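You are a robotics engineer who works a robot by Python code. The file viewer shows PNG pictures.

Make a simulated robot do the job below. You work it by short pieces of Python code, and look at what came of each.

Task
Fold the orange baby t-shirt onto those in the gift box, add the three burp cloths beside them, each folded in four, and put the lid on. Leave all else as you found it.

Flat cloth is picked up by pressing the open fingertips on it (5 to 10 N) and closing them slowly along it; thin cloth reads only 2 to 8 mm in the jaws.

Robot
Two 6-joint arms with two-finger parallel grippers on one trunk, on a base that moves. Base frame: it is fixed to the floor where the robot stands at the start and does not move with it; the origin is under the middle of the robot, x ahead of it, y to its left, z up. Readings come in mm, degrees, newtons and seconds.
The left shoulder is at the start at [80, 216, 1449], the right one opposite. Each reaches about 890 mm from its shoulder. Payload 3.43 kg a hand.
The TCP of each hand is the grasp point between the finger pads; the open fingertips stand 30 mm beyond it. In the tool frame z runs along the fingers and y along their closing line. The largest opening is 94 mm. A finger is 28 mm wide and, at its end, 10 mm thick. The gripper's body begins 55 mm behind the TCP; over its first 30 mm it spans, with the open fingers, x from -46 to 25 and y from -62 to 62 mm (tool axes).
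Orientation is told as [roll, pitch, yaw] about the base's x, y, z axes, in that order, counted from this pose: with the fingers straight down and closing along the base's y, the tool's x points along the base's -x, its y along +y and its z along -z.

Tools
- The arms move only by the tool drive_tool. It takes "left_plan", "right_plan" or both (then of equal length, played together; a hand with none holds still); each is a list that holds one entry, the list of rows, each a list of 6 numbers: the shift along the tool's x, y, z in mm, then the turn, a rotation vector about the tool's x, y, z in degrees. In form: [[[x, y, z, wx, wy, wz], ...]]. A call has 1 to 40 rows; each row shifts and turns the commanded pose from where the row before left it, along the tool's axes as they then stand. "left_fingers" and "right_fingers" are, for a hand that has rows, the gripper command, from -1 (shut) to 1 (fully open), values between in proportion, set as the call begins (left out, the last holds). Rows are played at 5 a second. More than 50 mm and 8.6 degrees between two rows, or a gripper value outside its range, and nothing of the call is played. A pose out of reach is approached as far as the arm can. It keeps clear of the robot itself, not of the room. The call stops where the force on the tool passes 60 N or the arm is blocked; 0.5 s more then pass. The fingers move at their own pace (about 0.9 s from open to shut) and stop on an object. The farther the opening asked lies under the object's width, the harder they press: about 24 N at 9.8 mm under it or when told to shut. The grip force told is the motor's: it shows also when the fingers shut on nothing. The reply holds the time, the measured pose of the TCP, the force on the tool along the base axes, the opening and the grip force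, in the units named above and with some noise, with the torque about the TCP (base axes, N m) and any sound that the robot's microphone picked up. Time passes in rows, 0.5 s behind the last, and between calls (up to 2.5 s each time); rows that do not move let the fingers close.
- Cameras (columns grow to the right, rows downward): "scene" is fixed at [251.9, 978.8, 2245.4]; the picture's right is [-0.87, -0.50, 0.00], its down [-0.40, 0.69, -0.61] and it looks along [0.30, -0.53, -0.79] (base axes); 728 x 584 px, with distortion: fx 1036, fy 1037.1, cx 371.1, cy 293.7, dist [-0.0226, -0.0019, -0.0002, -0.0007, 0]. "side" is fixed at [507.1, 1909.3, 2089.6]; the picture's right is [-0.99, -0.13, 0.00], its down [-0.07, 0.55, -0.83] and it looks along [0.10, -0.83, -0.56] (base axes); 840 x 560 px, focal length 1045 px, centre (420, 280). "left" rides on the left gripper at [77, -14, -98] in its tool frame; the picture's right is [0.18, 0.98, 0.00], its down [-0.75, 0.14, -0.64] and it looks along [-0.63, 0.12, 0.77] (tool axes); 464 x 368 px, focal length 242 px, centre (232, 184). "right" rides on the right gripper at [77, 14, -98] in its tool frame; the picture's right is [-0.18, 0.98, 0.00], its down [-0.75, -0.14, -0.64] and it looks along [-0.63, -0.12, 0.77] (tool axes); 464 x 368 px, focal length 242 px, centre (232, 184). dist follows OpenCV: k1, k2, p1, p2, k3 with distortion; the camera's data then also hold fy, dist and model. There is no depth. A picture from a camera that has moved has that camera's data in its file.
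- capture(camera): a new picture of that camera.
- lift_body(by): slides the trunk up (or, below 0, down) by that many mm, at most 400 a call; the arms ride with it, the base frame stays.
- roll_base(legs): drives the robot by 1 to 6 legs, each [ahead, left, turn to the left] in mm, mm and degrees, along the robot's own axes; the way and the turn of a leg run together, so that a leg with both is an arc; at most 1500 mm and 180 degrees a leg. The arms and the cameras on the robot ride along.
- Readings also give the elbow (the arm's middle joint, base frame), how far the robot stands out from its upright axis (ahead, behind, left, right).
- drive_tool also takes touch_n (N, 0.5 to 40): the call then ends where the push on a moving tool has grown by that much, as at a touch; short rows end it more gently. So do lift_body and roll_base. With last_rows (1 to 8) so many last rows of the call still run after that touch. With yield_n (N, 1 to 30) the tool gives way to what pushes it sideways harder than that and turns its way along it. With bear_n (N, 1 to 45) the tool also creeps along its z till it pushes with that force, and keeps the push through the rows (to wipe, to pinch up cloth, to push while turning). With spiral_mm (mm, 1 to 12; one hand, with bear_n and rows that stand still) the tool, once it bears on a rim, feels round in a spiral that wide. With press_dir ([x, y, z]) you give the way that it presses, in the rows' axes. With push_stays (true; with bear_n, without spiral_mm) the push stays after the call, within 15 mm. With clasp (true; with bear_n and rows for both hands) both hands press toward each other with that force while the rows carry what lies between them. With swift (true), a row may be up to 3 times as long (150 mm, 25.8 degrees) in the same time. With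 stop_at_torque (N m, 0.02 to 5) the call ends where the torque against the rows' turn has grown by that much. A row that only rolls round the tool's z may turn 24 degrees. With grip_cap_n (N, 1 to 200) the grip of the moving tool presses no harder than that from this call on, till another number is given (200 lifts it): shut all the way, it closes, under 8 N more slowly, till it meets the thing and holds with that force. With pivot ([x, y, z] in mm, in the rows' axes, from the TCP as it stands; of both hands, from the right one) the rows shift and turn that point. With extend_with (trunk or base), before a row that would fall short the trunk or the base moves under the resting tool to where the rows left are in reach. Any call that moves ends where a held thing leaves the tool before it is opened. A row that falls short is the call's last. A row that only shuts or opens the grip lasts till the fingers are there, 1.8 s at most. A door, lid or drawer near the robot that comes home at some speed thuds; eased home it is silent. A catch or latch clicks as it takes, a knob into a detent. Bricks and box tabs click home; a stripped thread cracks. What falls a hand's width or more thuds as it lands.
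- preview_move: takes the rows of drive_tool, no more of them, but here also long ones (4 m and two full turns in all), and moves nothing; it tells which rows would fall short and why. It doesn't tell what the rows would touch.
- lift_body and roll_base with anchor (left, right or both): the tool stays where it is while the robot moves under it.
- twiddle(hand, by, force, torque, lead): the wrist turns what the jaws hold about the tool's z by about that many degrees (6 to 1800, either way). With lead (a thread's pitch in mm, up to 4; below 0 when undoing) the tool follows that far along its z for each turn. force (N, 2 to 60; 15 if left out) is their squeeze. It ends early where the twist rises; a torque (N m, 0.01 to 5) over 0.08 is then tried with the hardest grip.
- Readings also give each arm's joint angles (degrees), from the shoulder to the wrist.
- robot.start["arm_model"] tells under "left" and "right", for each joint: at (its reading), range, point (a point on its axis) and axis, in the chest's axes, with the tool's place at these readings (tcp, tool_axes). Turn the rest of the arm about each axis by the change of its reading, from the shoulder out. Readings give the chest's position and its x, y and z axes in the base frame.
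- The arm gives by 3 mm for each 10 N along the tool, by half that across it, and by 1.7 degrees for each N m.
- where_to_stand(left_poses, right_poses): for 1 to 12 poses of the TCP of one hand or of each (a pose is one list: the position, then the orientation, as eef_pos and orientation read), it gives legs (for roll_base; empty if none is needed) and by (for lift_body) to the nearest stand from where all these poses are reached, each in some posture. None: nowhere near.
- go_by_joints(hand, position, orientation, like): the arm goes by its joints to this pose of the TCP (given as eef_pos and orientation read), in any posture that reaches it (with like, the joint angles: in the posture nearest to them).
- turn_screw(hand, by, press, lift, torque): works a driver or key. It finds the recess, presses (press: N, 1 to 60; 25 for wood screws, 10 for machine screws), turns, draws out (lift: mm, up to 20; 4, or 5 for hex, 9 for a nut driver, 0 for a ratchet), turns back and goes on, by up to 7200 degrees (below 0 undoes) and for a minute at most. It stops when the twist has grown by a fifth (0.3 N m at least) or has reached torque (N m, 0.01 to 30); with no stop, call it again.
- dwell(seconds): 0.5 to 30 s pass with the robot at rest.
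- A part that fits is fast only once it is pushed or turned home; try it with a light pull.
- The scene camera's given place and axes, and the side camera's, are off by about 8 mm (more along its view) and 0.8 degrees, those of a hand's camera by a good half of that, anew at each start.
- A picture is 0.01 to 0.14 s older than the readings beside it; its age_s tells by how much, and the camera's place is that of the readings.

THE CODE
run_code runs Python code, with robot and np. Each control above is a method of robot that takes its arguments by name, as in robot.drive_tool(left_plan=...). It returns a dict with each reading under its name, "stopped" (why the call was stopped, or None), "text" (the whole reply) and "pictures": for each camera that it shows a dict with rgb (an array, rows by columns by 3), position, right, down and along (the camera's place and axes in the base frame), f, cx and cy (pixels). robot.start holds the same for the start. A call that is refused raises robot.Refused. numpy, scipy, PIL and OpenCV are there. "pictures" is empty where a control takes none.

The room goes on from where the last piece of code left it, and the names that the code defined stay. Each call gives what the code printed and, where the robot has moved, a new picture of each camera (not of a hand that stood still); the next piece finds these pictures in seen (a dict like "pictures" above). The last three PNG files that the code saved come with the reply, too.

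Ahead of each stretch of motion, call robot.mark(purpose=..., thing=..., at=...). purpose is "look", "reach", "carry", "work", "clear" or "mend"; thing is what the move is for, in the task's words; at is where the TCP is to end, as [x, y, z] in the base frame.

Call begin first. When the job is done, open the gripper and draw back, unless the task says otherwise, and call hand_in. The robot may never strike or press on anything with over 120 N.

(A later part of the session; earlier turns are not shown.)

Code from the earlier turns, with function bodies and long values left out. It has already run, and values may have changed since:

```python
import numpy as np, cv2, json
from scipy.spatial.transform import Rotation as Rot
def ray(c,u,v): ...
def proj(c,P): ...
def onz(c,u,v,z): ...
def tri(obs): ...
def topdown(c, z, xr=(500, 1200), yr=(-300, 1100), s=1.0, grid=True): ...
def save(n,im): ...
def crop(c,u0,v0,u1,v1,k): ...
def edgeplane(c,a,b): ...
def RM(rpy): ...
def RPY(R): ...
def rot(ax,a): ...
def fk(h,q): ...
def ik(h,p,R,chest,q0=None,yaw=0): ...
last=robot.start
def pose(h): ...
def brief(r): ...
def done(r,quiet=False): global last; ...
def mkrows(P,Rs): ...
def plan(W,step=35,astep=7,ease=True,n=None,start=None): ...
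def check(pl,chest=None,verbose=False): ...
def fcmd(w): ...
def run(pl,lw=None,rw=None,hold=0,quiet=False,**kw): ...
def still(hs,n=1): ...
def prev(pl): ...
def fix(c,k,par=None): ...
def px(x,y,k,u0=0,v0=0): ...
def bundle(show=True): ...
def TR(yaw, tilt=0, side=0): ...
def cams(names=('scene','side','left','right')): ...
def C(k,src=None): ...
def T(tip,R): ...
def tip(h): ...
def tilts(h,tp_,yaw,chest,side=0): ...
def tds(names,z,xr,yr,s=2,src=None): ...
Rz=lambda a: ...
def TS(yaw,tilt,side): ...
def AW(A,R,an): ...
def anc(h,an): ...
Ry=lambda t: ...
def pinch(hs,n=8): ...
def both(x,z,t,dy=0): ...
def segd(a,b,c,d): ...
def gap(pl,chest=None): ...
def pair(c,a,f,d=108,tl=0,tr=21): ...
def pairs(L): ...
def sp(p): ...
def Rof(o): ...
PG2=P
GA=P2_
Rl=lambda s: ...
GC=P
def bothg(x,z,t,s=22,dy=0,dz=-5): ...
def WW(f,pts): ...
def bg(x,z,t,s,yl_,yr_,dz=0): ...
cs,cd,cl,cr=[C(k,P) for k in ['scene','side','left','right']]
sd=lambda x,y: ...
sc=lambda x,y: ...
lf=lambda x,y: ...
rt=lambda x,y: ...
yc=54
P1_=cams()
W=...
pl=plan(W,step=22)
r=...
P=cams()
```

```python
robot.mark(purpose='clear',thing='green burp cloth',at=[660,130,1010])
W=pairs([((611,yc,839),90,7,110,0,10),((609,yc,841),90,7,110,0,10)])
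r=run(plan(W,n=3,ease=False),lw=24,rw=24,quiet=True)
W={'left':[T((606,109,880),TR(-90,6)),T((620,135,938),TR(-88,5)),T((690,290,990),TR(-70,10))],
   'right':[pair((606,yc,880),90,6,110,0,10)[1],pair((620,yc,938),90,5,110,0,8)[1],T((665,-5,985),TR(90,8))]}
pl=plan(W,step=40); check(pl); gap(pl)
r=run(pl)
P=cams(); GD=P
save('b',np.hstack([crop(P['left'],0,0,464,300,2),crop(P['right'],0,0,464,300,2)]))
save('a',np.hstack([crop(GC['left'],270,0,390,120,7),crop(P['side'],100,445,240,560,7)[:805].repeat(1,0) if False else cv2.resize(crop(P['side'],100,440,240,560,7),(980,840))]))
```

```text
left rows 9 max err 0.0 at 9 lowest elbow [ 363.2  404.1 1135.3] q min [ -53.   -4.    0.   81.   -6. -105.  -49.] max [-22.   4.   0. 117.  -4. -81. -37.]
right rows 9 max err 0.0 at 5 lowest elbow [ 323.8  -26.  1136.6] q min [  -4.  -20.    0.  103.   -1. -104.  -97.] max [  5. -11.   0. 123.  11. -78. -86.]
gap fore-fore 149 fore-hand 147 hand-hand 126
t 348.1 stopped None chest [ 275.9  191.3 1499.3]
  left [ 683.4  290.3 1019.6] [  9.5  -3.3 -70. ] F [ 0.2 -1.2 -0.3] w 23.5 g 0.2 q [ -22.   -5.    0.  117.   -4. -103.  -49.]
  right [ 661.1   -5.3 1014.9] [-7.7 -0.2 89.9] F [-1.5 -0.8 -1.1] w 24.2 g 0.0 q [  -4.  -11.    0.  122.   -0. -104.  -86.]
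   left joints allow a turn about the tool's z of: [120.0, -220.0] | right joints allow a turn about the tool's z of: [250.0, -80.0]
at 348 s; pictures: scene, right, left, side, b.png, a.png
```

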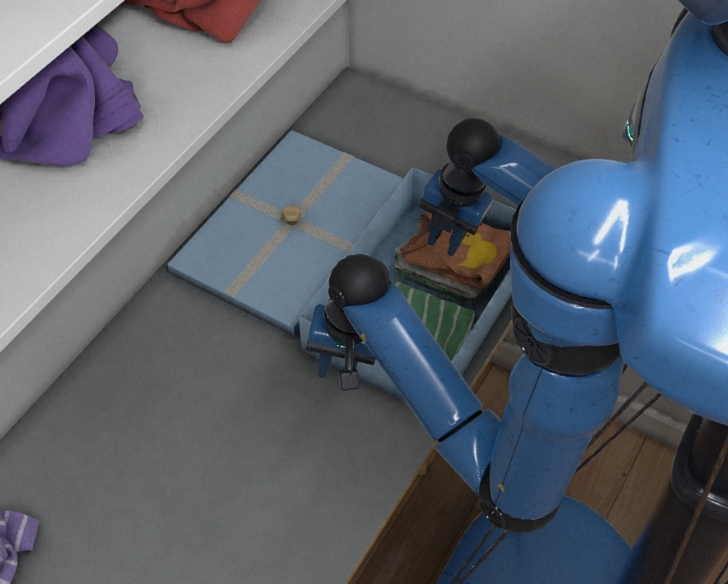

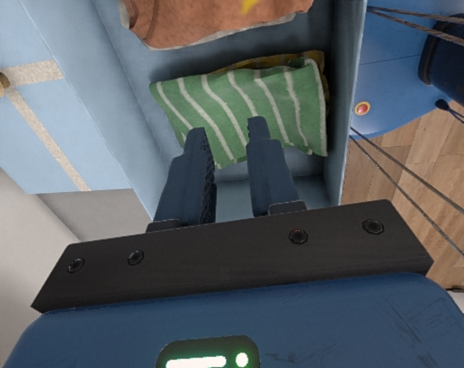

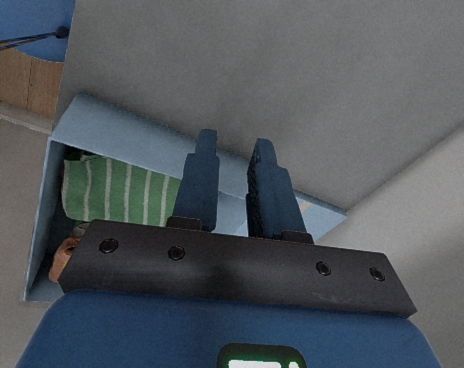

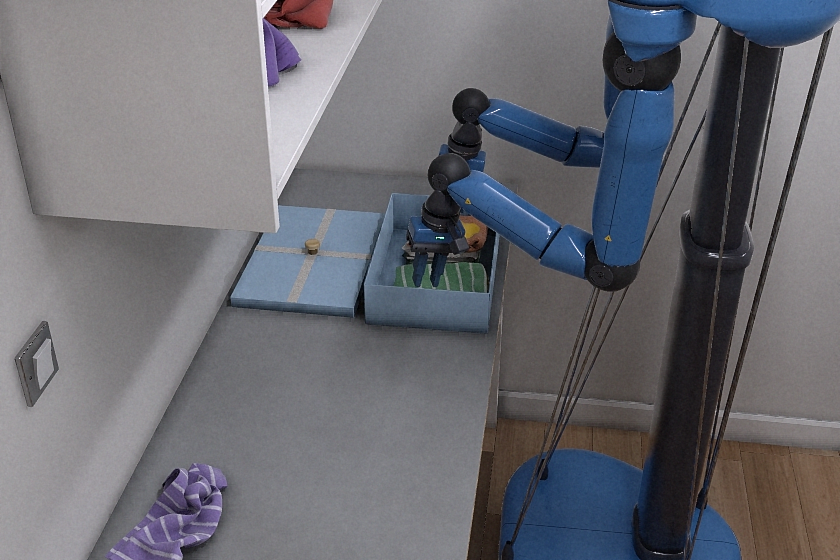

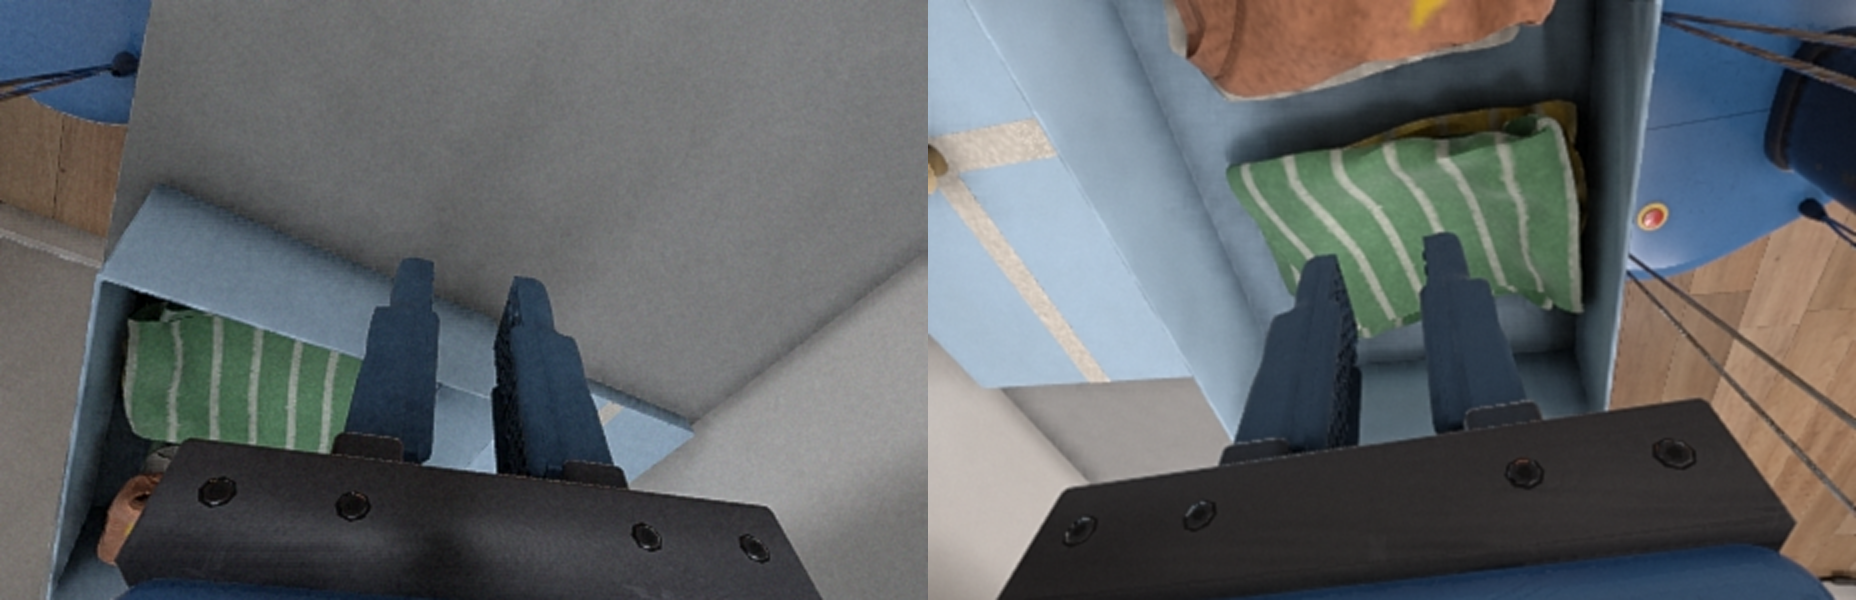

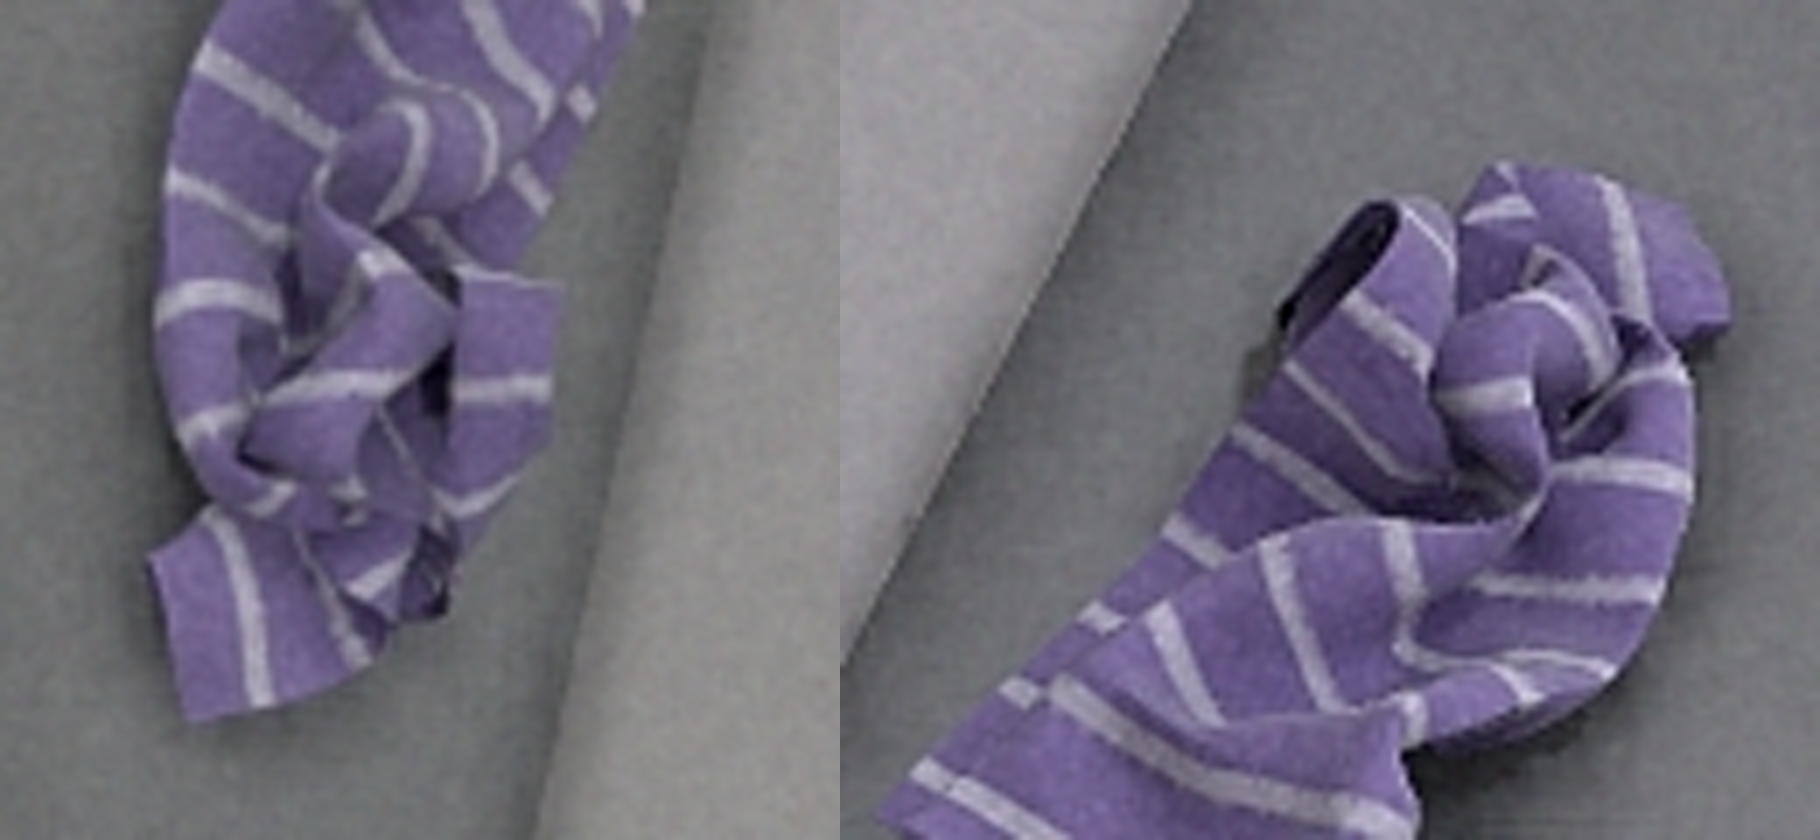

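```python
save('a',np.hstack([crop(P['scene'],0,500,60,570,11),crop(PG2['left'],20,215,90,285,11)]))
save('b',np.hstack([crop(PG2['right'],60,75,160,145,9),crop(GA['right'],60,75,160,145,9)]))
save('c',np.hstack([crop(GC['left'],280,55,350,115,12),crop(P['side'],170,450,240,510,12)]))
```

```text
at 348 s; pictures: a.png, b.png, c.png
```

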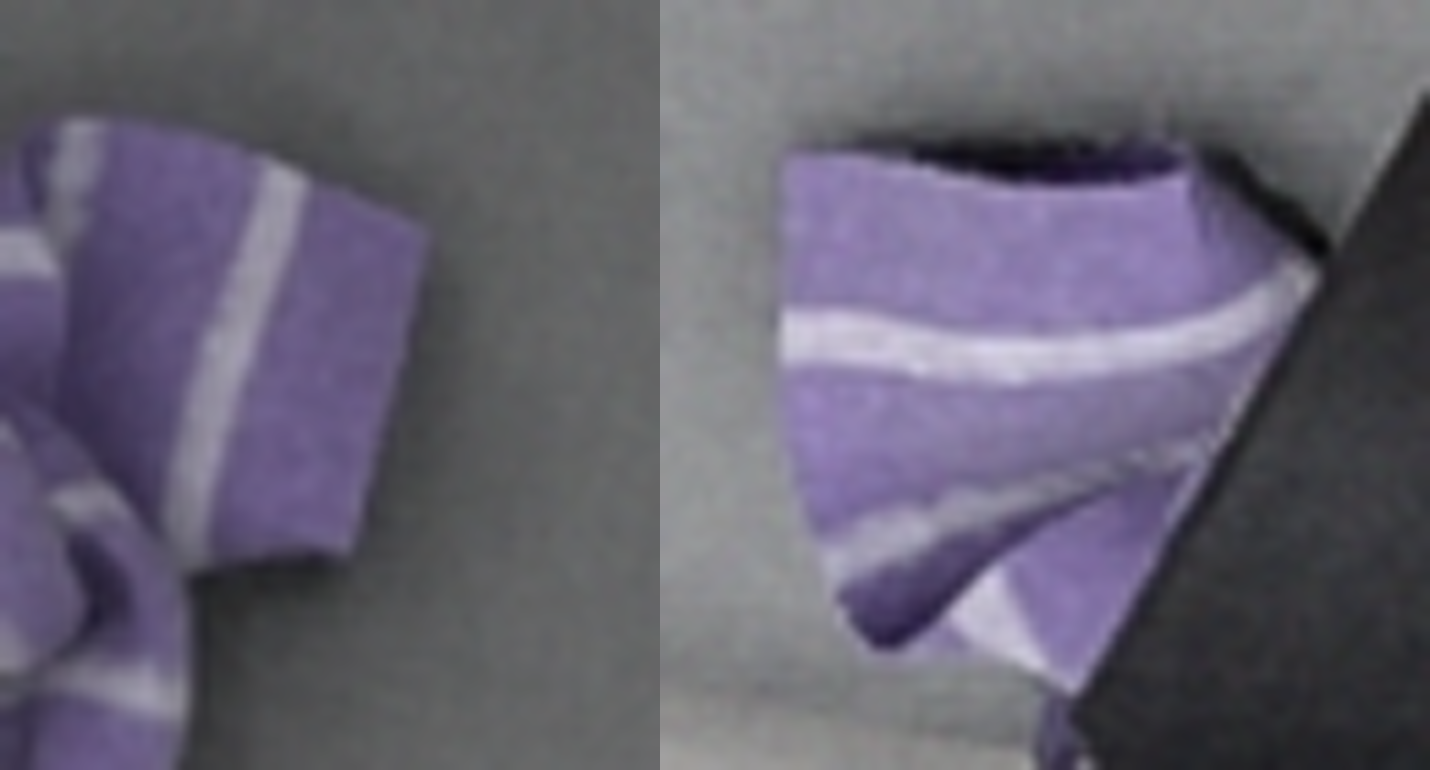

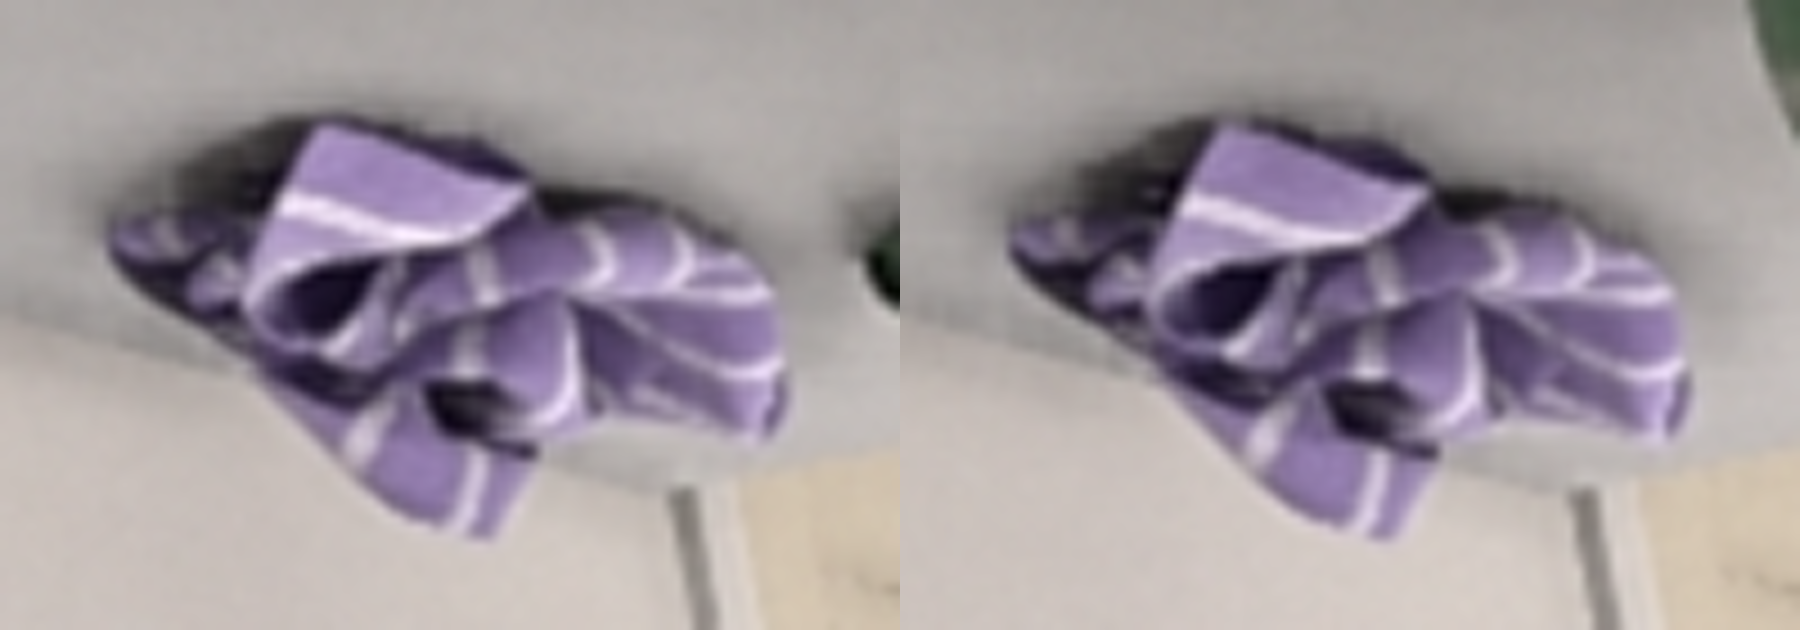

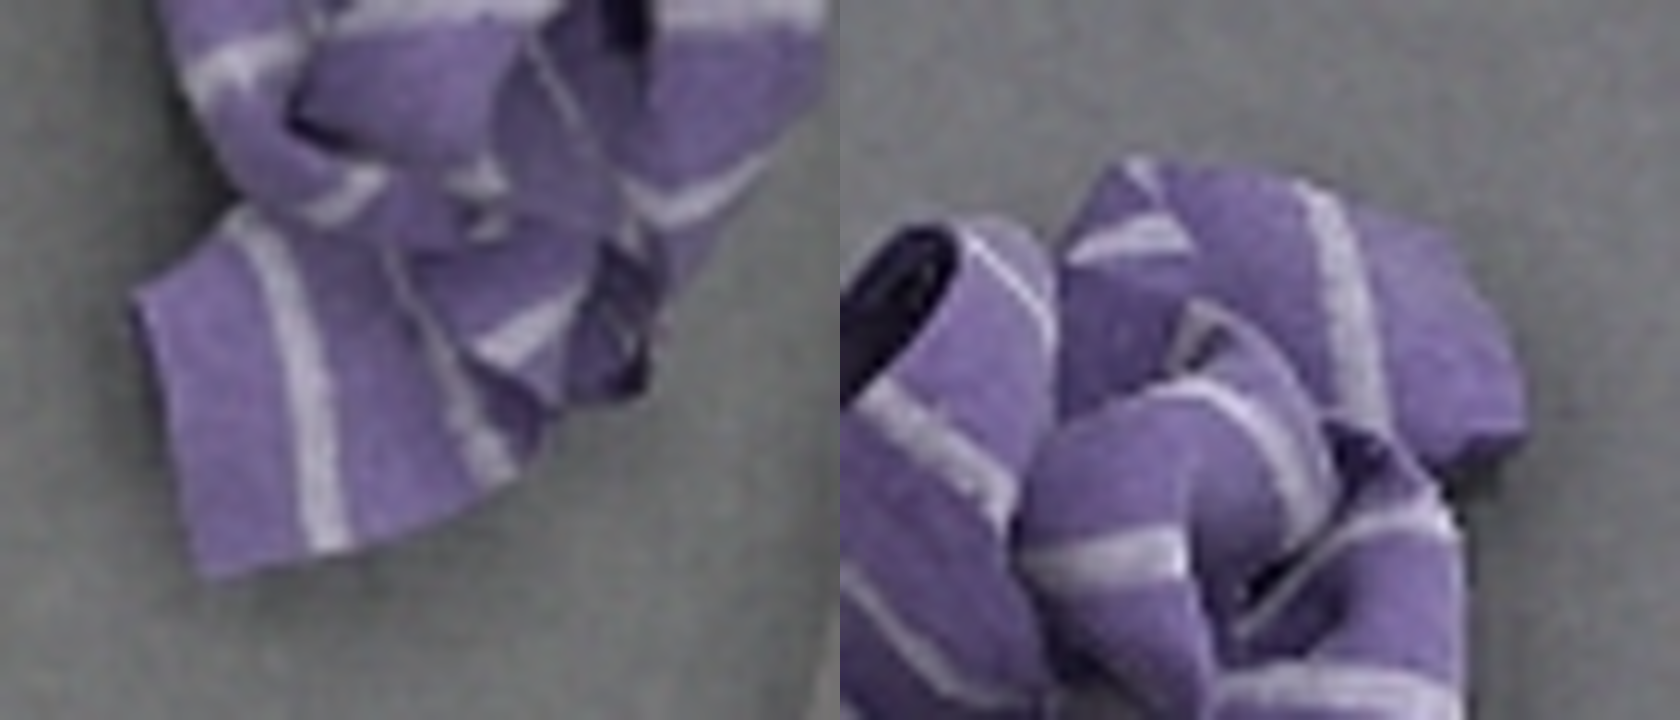

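```python
a1,a2,a3,a4,a5=C('scene',P),C('left',PG2),C('right',PG2),C('left',GC),C('side',P)
f1=lambda x,y:(a1,*px(x,y,11,0,500)); f2=lambda x,y:(a2,*px(x,y,11,20,215)); f3=lambda x,y:(a3,*px(x,y,9,60,75)); f4=lambda x,y:(a4,*px(x,y,12,280,55)); f5=lambda x,y:(a5,*px(x-840,y,12,170,450))
print('C0',tri([f1(432,228),f2(122,152),f3(322,125),f4(205,580),f5(1445,232)]))
print('s1',tri([f1(288,170),f2(120,335),f3(283,203),f4(328,552),f5(1312,185)]))
print('s2',tri([f1(85,120),f2(168,568),f4(500,478),f5(1135,160)]))
print('K',tri([f1(355,552),f2(530,172),f3(530,187),f4(135,292),f5(1525,435)]))
print('s1K',tri([f1(185,572),f2(650,270),f4(240,212)]))
```

```text
C0 (array([1003.8,  634.1,  804.5]), [0.4, 0.7, 6.6, 6.3, 1.5])
s1 (array([1020.1,  639.7,  816.5]), [0.7, 0.3, 6.9, 7.4, 1.7])
s2 (array([1040.2,  651.9,  828.8]), [1.2, 2.5, 5.8, 2.6])
K (array([980.2, 676.8, 809.6]), [1.2, 1.0, 8.9, 6.6, 1.3])
s1K (array([996.1, 689.8, 806.1]), [2.2, 0.8, 2.9])
at 348 s; pictures: none, as the robot has not moved
```

```python
robot.mark(purpose='reach',thing='purple burp cloth',at=[1005,641,835])
r=done(robot.roll_base(legs=[[28,261,0]]),True)
print(last['robot x, y, heading'],last['stopped'],last['chest position'],tip('left'),tip('right'))
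W={'left':[T((860,605,1040),TR(0,8)),T((1000,638,1076),TR(68,2))],
   'right':[T((740,330,1045),Rz(60)@TR(0,35)),T((780,395,1088),Rz(25)@TR(0,60))]}
pl=plan(W,step=45,astep=8.3); check(pl); gap(pl); prev(pl)
ch=np.array(last['chest position'])-[0,0,205]
print(ik('left',*T((1007,642,803),TR(72)),ch))
```

```text
[303.6, 450.6, -0.0] None [302.6, 453.7, 1499.3] [715.5 552.5 990.3] [692.6 256.5 984.8]
left rows 19 max err 0.0 at 0 lowest elbow [ 388.6  666.8 1135.3] q min [ -22.   -5.    0.   54.   -4. -108.  -49.] max [  -3.   48.    0.  117.   -0. -100.   71.]
right rows 19 max err 0.0 at 9 lowest elbow [ 383.2  238.3 1135.2] q min [ -18.  -20.    0.  121.   -1. -108.  -86.] max [  6.  -6.   0. 128.  32. -48.  -9.]
gap fore-fore 295 fore-hand 295 hand-hand 295
every row is in reach
(array([ -2.5,  53.5,   0. ,  30.3,   0. , -83.8,  74.5]), np.float64(2.7725139464250866e-11), array([ 695.4,  655.7, 1108.9]))
at 351 s; pictures: scene, right, left, side
```

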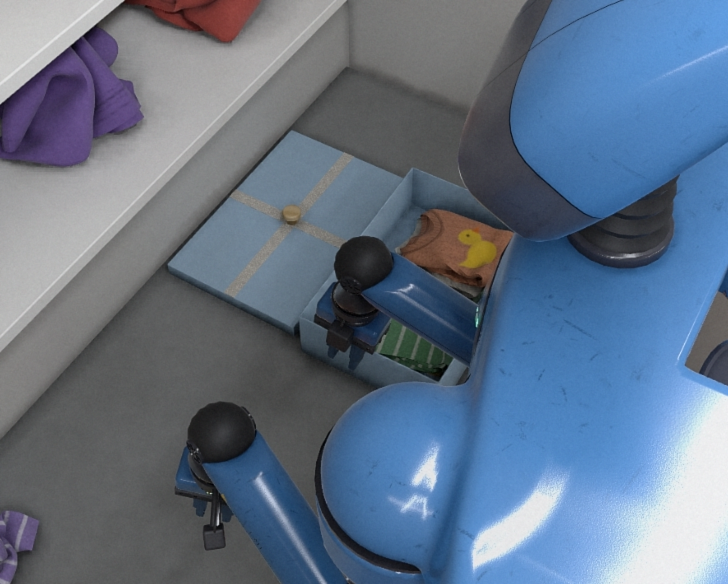

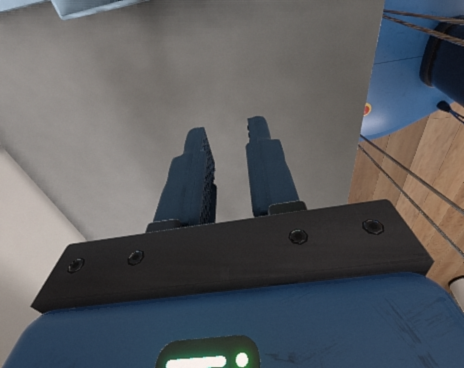

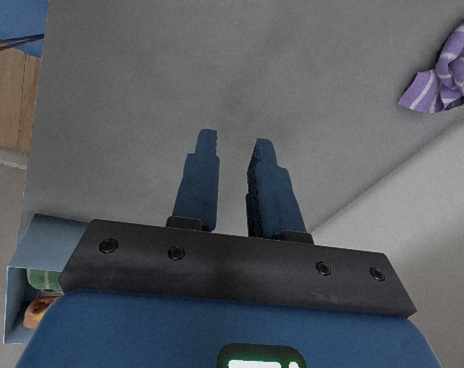

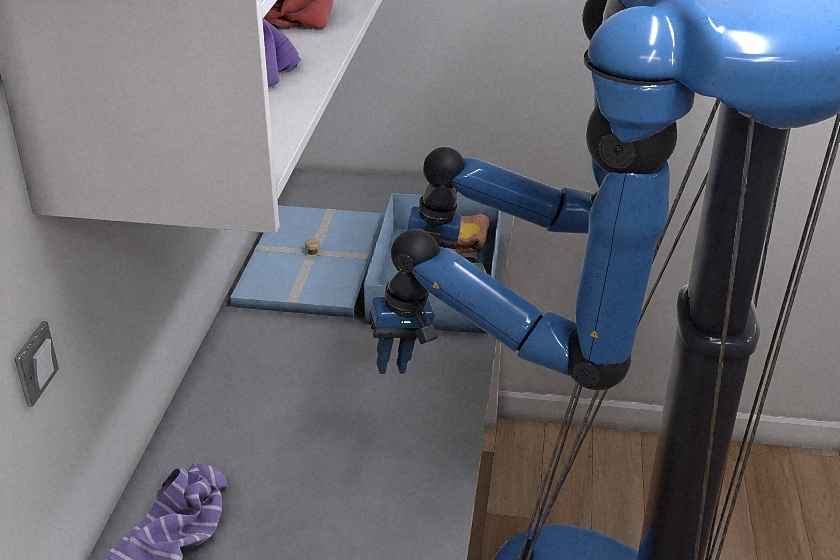

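```python
r=run(pl,lw=56,rw=45,quiet=True)
if not r['stopped']: r=done(robot.lift_body(by=-205))
P=cams(); PP=P
save('b',np.hstack([crop(P['left'],110,40,400,260,4)]))
save('a',tds(['left'],808,(950,1080),(590,720),6,P))
print(tip('left'),tip('right'))
```

```text
t 357.8 stopped None chest [ 302.2  452.  1294.4]
  left [998.8 636.7 902.6] [-1.8 -0.9 67.9] F [ 0.4  0.  -0.1] w 56.5 g 0.1 q [  -3.   48.    0.   54.   -0. -100.   71.]
  right [756.  383.2 899.1] [  0.2 -60.1  24.7] F [ 1.  -3.3 -3.6] w 45.2 g 0.0 q [-18. -20.   0. 128.   7. -48.  -8.]
[999.9 636.8 872.6] [779.6 394.2 884.1]
at 358 s; pictures: scene, right, left, side, b.png, a.png
```

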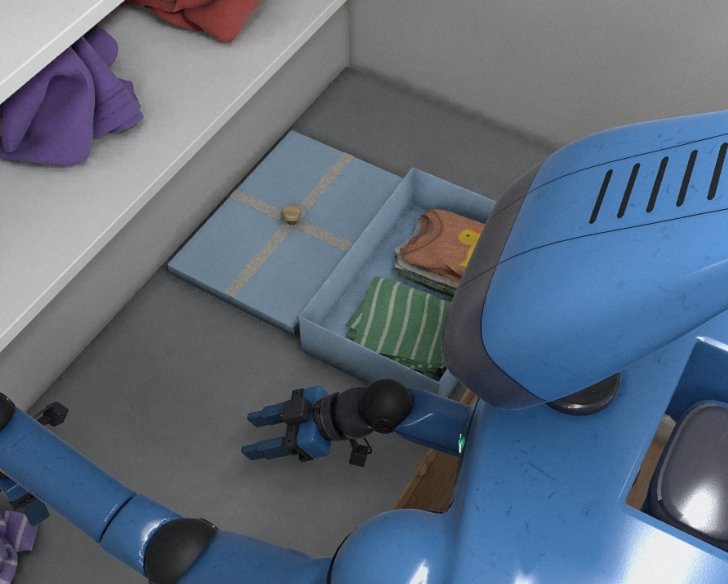

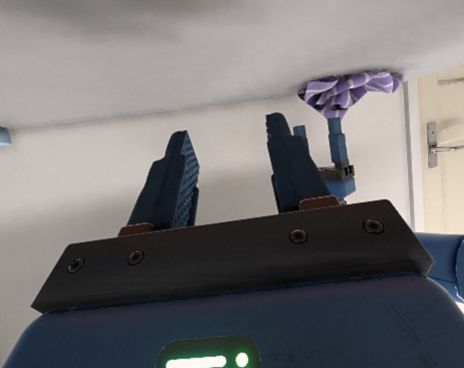

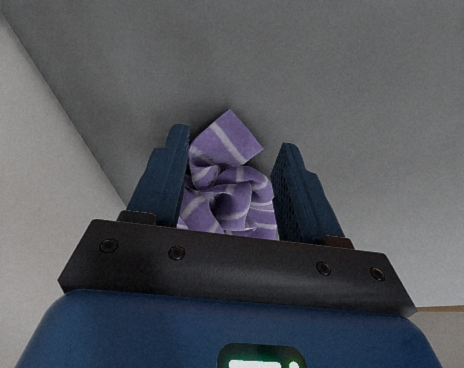

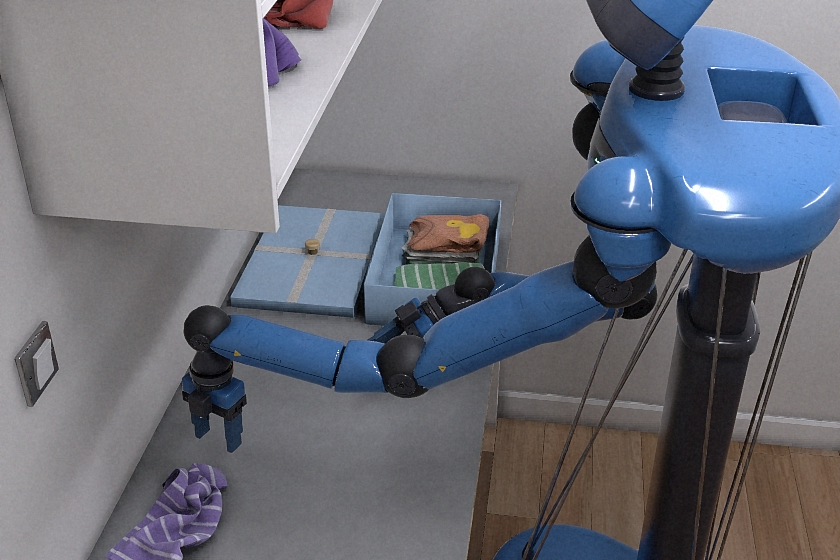

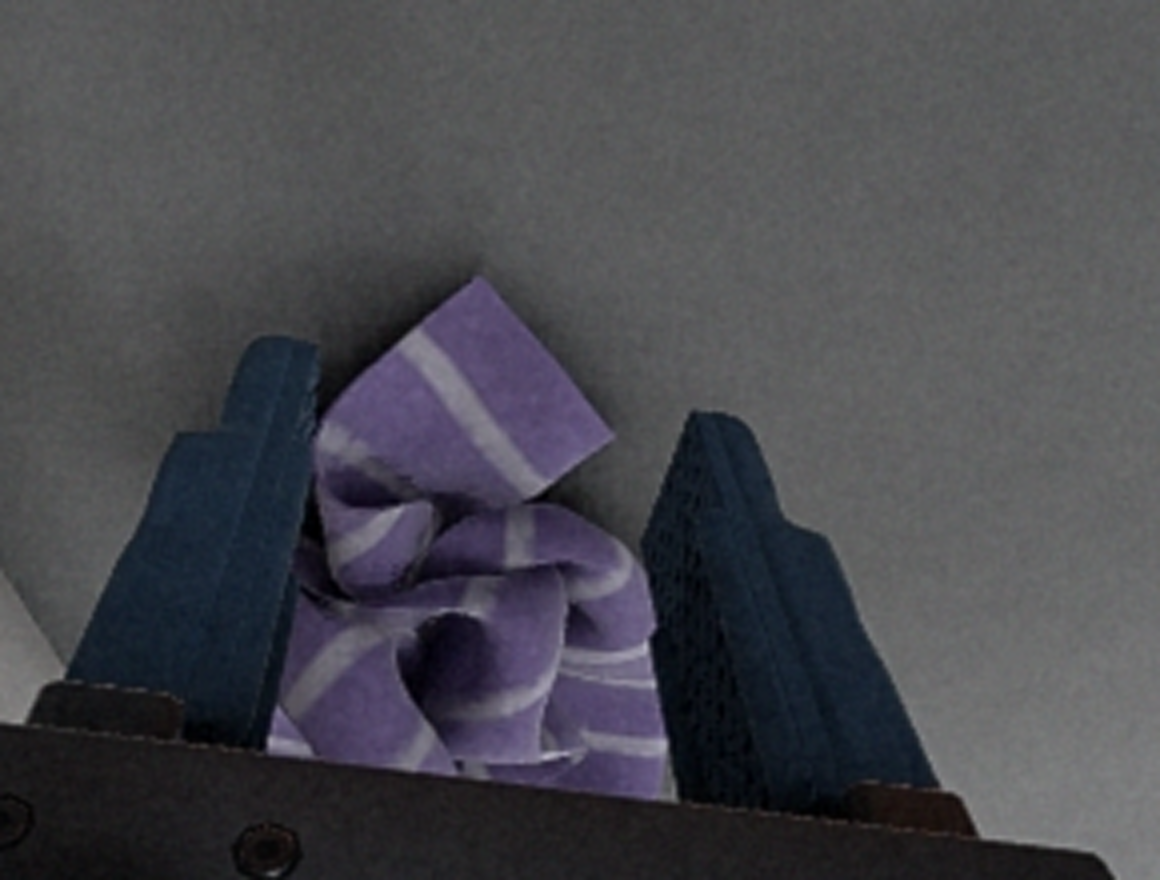

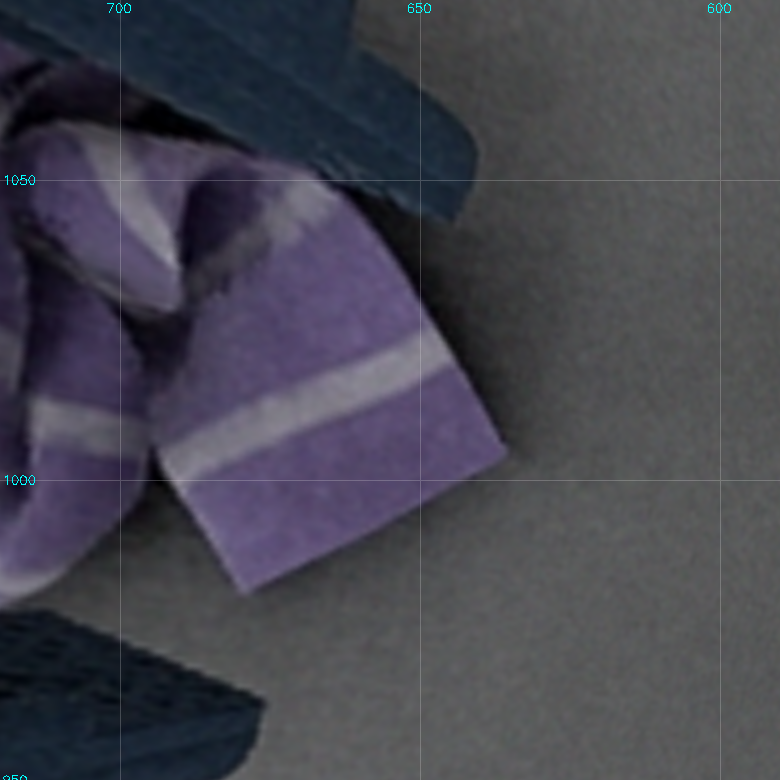

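```python
pl=plan({'left':[T((1006,644,835),TR(71)),T((1007,646,803),TR(72))]},step=22); check(pl)
r=run(pl,lw=54)
r=run(still(['left'],2),lw=0,grip_cap_n=200)
P=cams(['left','side','right'])
save('b',np.hstack([crop(P['left'],110,40,400,260,4)]))
print(tip('left'))
```

```text
left rows 5 max err 0.0 at 1 lowest elbow [ 673.6  652.8 1078.1] q min [  -3.   48.    0.   29.   -0. -100.   71.] max [ -2.  54.   0.  54.   0. -83.  74.]
t 359.3 stopped None chest [ 302.6  452.1 1294.3]
  left [1006.6  645.9  831.7] [-0.1  0.  71.9] F [ 0.7 -0.8  2.8] w 53.5 g 0.0 q [ -2.  54.   0.  30.   0. -84.  74.]
  right [756.4 383.2 898. ] [  0.2 -60.1  24.7] F [ 1.5 -3.  -3.2] w 45.2 g 0.1 q [-18. -20.   0. 128.   7. -48.  -8.]
   left joints allow a turn about the tool's z of: [240.0, -90.0]
t 365.4 stopped None chest [ 302.5  452.  1294.3]
  left [1007.4  646.5  831.8] [ 0.  0. 72.] F [-0.5 -0.8 -0.1] w 4.2 g 6.5 q [ -2.  54.   0.  29.   0. -83.  74.]
  right [756.3 383.2 898. ] [  0.2 -60.1  24.7] F [ 1.5 -3.  -3.1] w 45.2 g 0.0 q [-18. -20.   0. 128.   7. -48.  -8.]
   left joints allow a turn about the tool's z of: [240.0, -90.0]
[1007.4  646.5  801.8]
at 365 s; pictures: scene, left, side, b.png
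```

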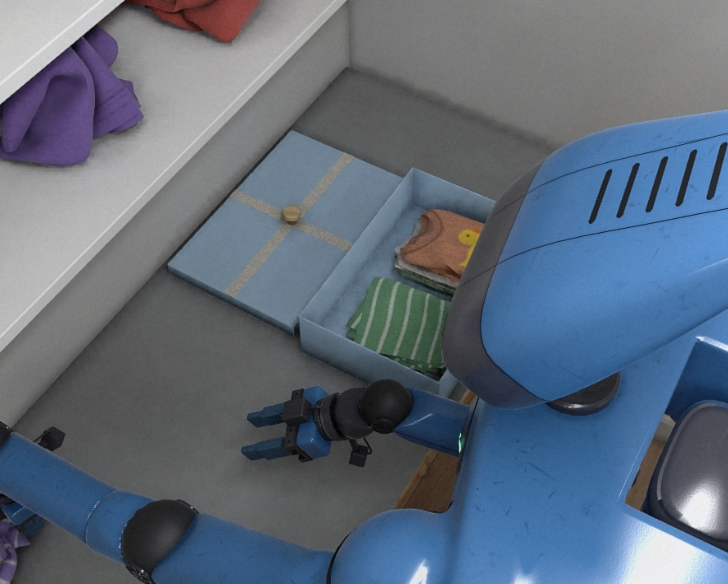

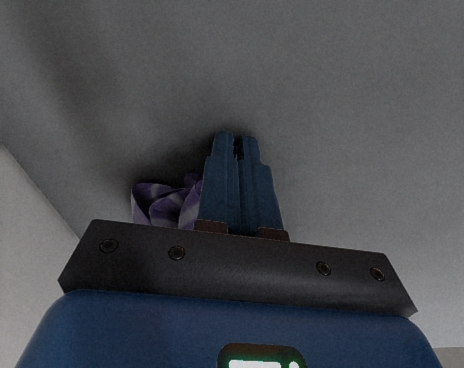

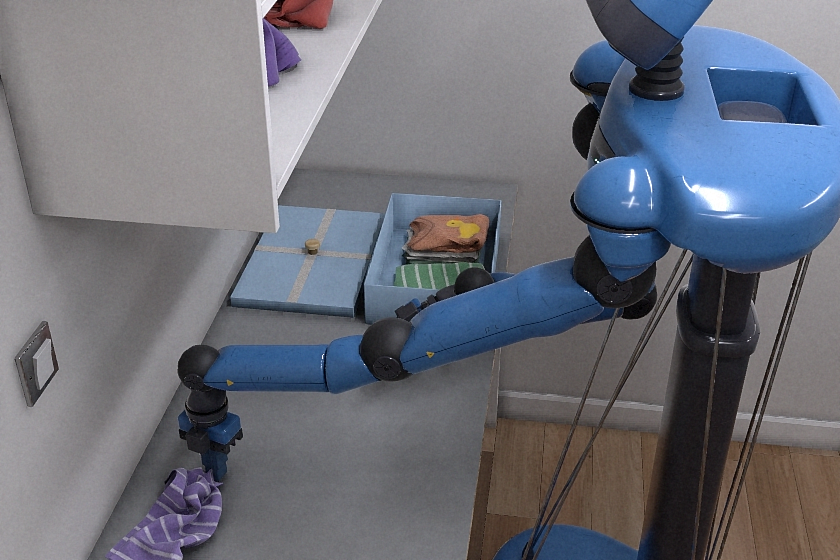

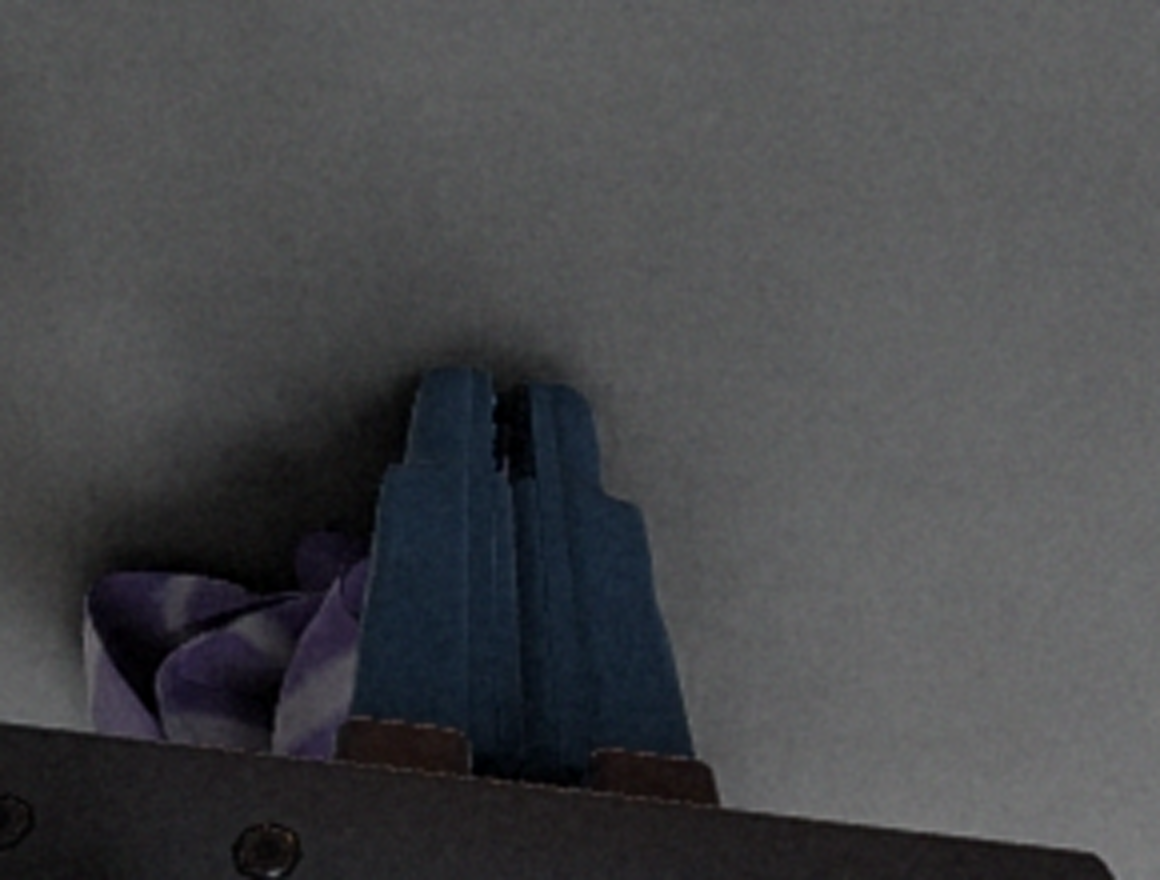

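```python
robot.mark(purpose='work',thing='purple burp cloth',at=[1007,646,1037])
r=done(robot.lift_body(by=205))
P=cams()
save('a',np.hstack([crop(P['side'],100,300,300,560,3),crop(P['right'],200,0,400,260,3),crop(P['left'],130,0,330,260,3)]))
print(tip('left'),tip('right'))
```

```text
t 368.5 stopped None chest [ 302.8  452.  1499.3]
  left [1006.9  646.4 1036. ] [ 0.  0. 72.] F [ 0.6 -0.2 -0.7] w 4.1 g 6.5 q [ -2.  54.   0.  30.   0. -83.  74.]
  right [ 756.7  382.7 1102.4] [  0.2 -60.   24.6] F [ 0.  -3.7 -2.6] w 45.2 g 0.1 q [-18. -20.   0. 127.   7. -48.  -8.]
[1006.9  646.4 1006. ] [ 780.3  393.6 1087.4]
at 369 s; pictures: scene, right, left, side, a.png
```

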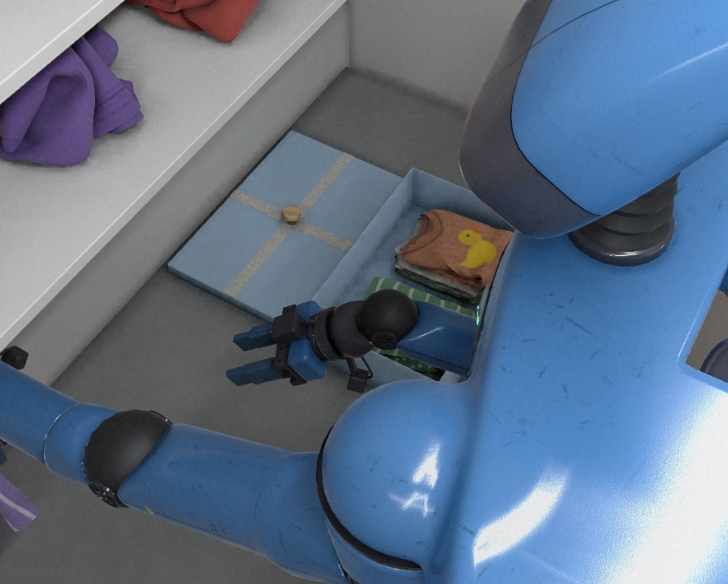

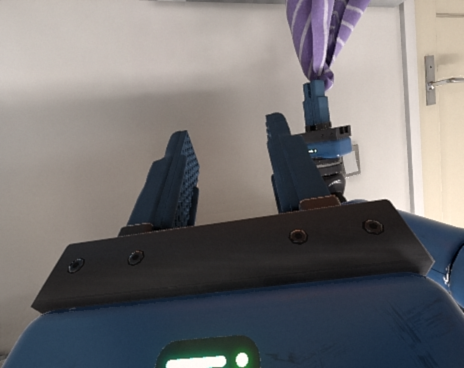

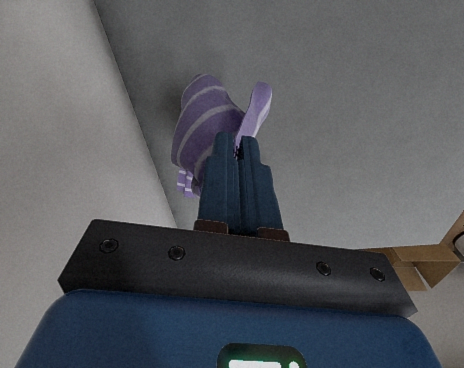

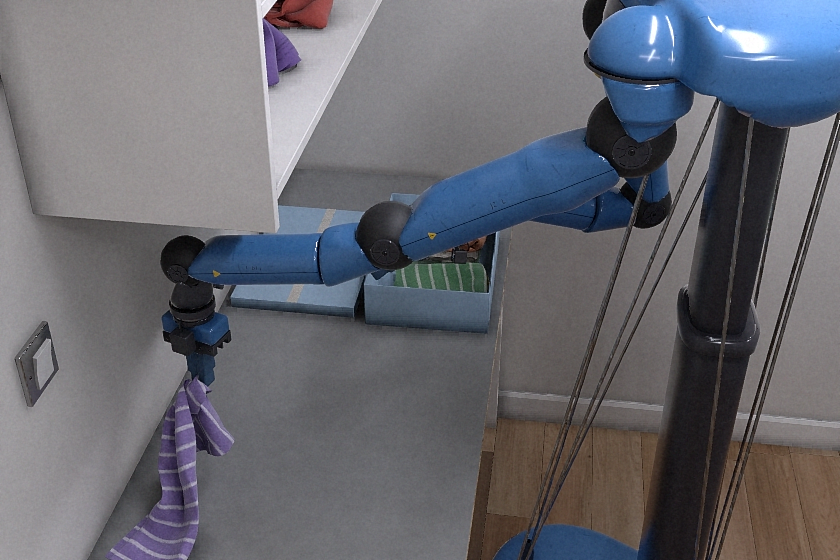

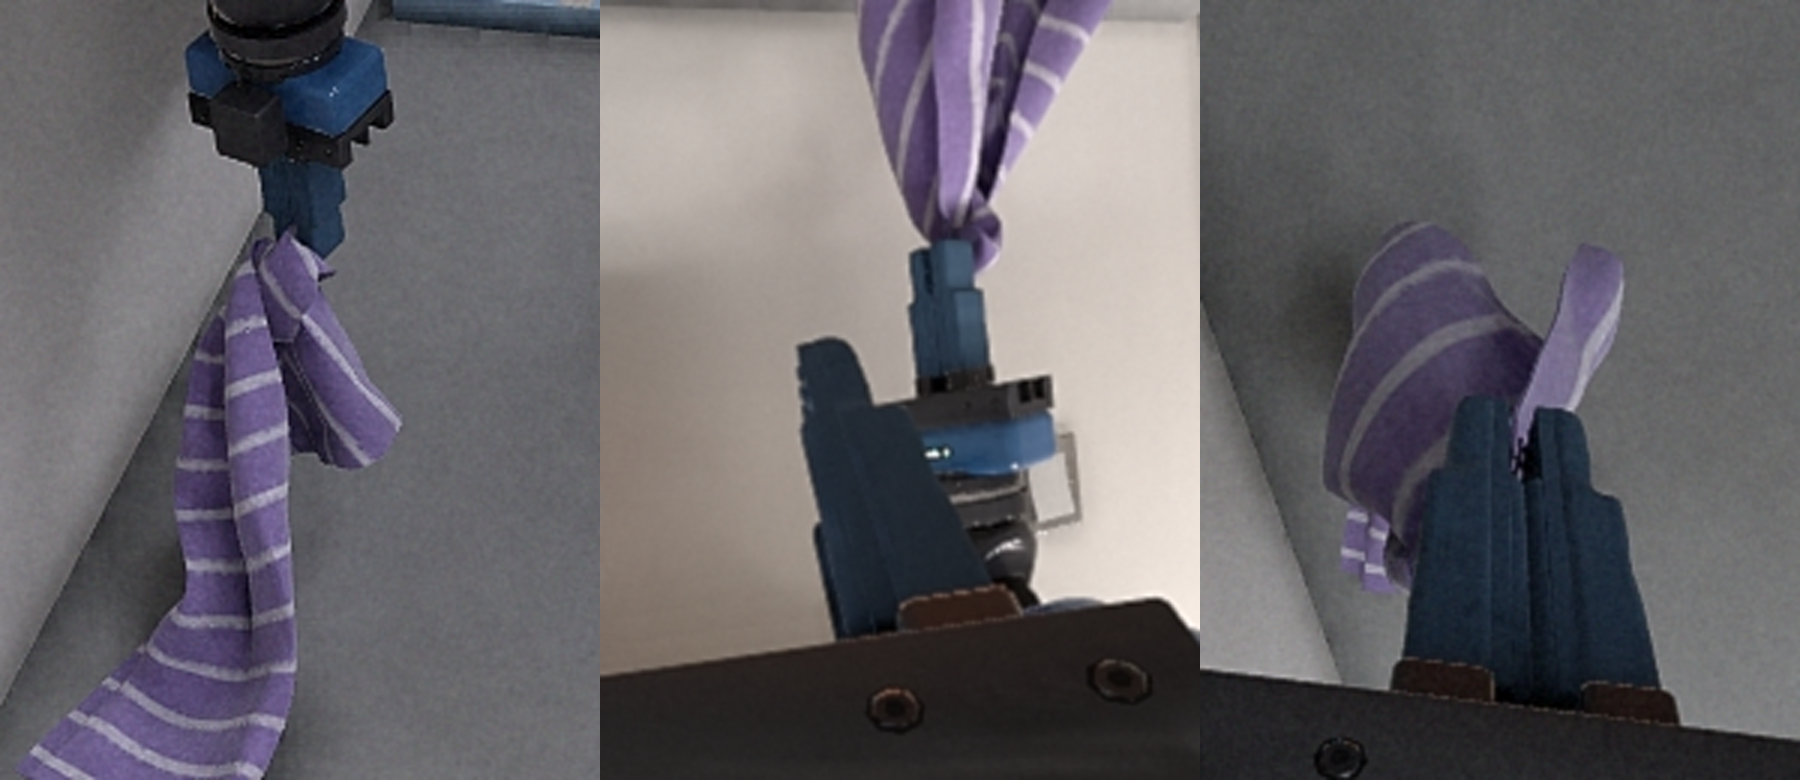

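```python
RT=Rz(58)@TR(-70,68)
from scipy.spatial.transform import Slerp
def sl(A,B,s): return Slerp([0,1],Rot.from_matrix([A,B]))([s]).as_matrix()[0]
R0l=pose('left')[1]
W={'left':[T((985,635,1095),sl(R0l,RT,.3)),T((935,570,1185),sl(R0l,RT,.68)),T((895,480,1228),RT)],
   'right':[T((775,400,1045),Rz(16)@TR(0,60)),T((765,412,990),Rz(6)@TR(0,61)),T((760,420,950),Rz(0)@TR(0,62))]}
pl=plan(W,step=35,astep=7); check(pl); gap(pl); prev(pl)
w=pl['left'][1]-205*pl['left'][2][:,:,2]; print(w[::3].round())
```

```text
left rows 17 max err 0.0 at 10 lowest elbow [ 556.   504.7 1224.4] q min [ -43.   35.    0.   29.  -73. -114.    2.] max [ -2.  54.   0.  78.   0. -83.  74.]
right rows 17 max err 0.0 at 0 lowest elbow [ 342.7  192.3 1140.2] q min [-47. -21.   0.  98. -59. -49.  -8.] max [-18. -15.   0. 127.   7. -41.  75.]
gap fore-fore 184 fore-hand 184 hand-hand 320
every row is in reach
[[1007.  646. 1241.]
 [1001.  600. 1282.]
 [ 977.  533. 1318.]
 [ 930.  456. 1338.]
 [ 871.  386. 1340.]
 [ 807.  320. 1326.]]
at 370 s; pictures: scene, side
```

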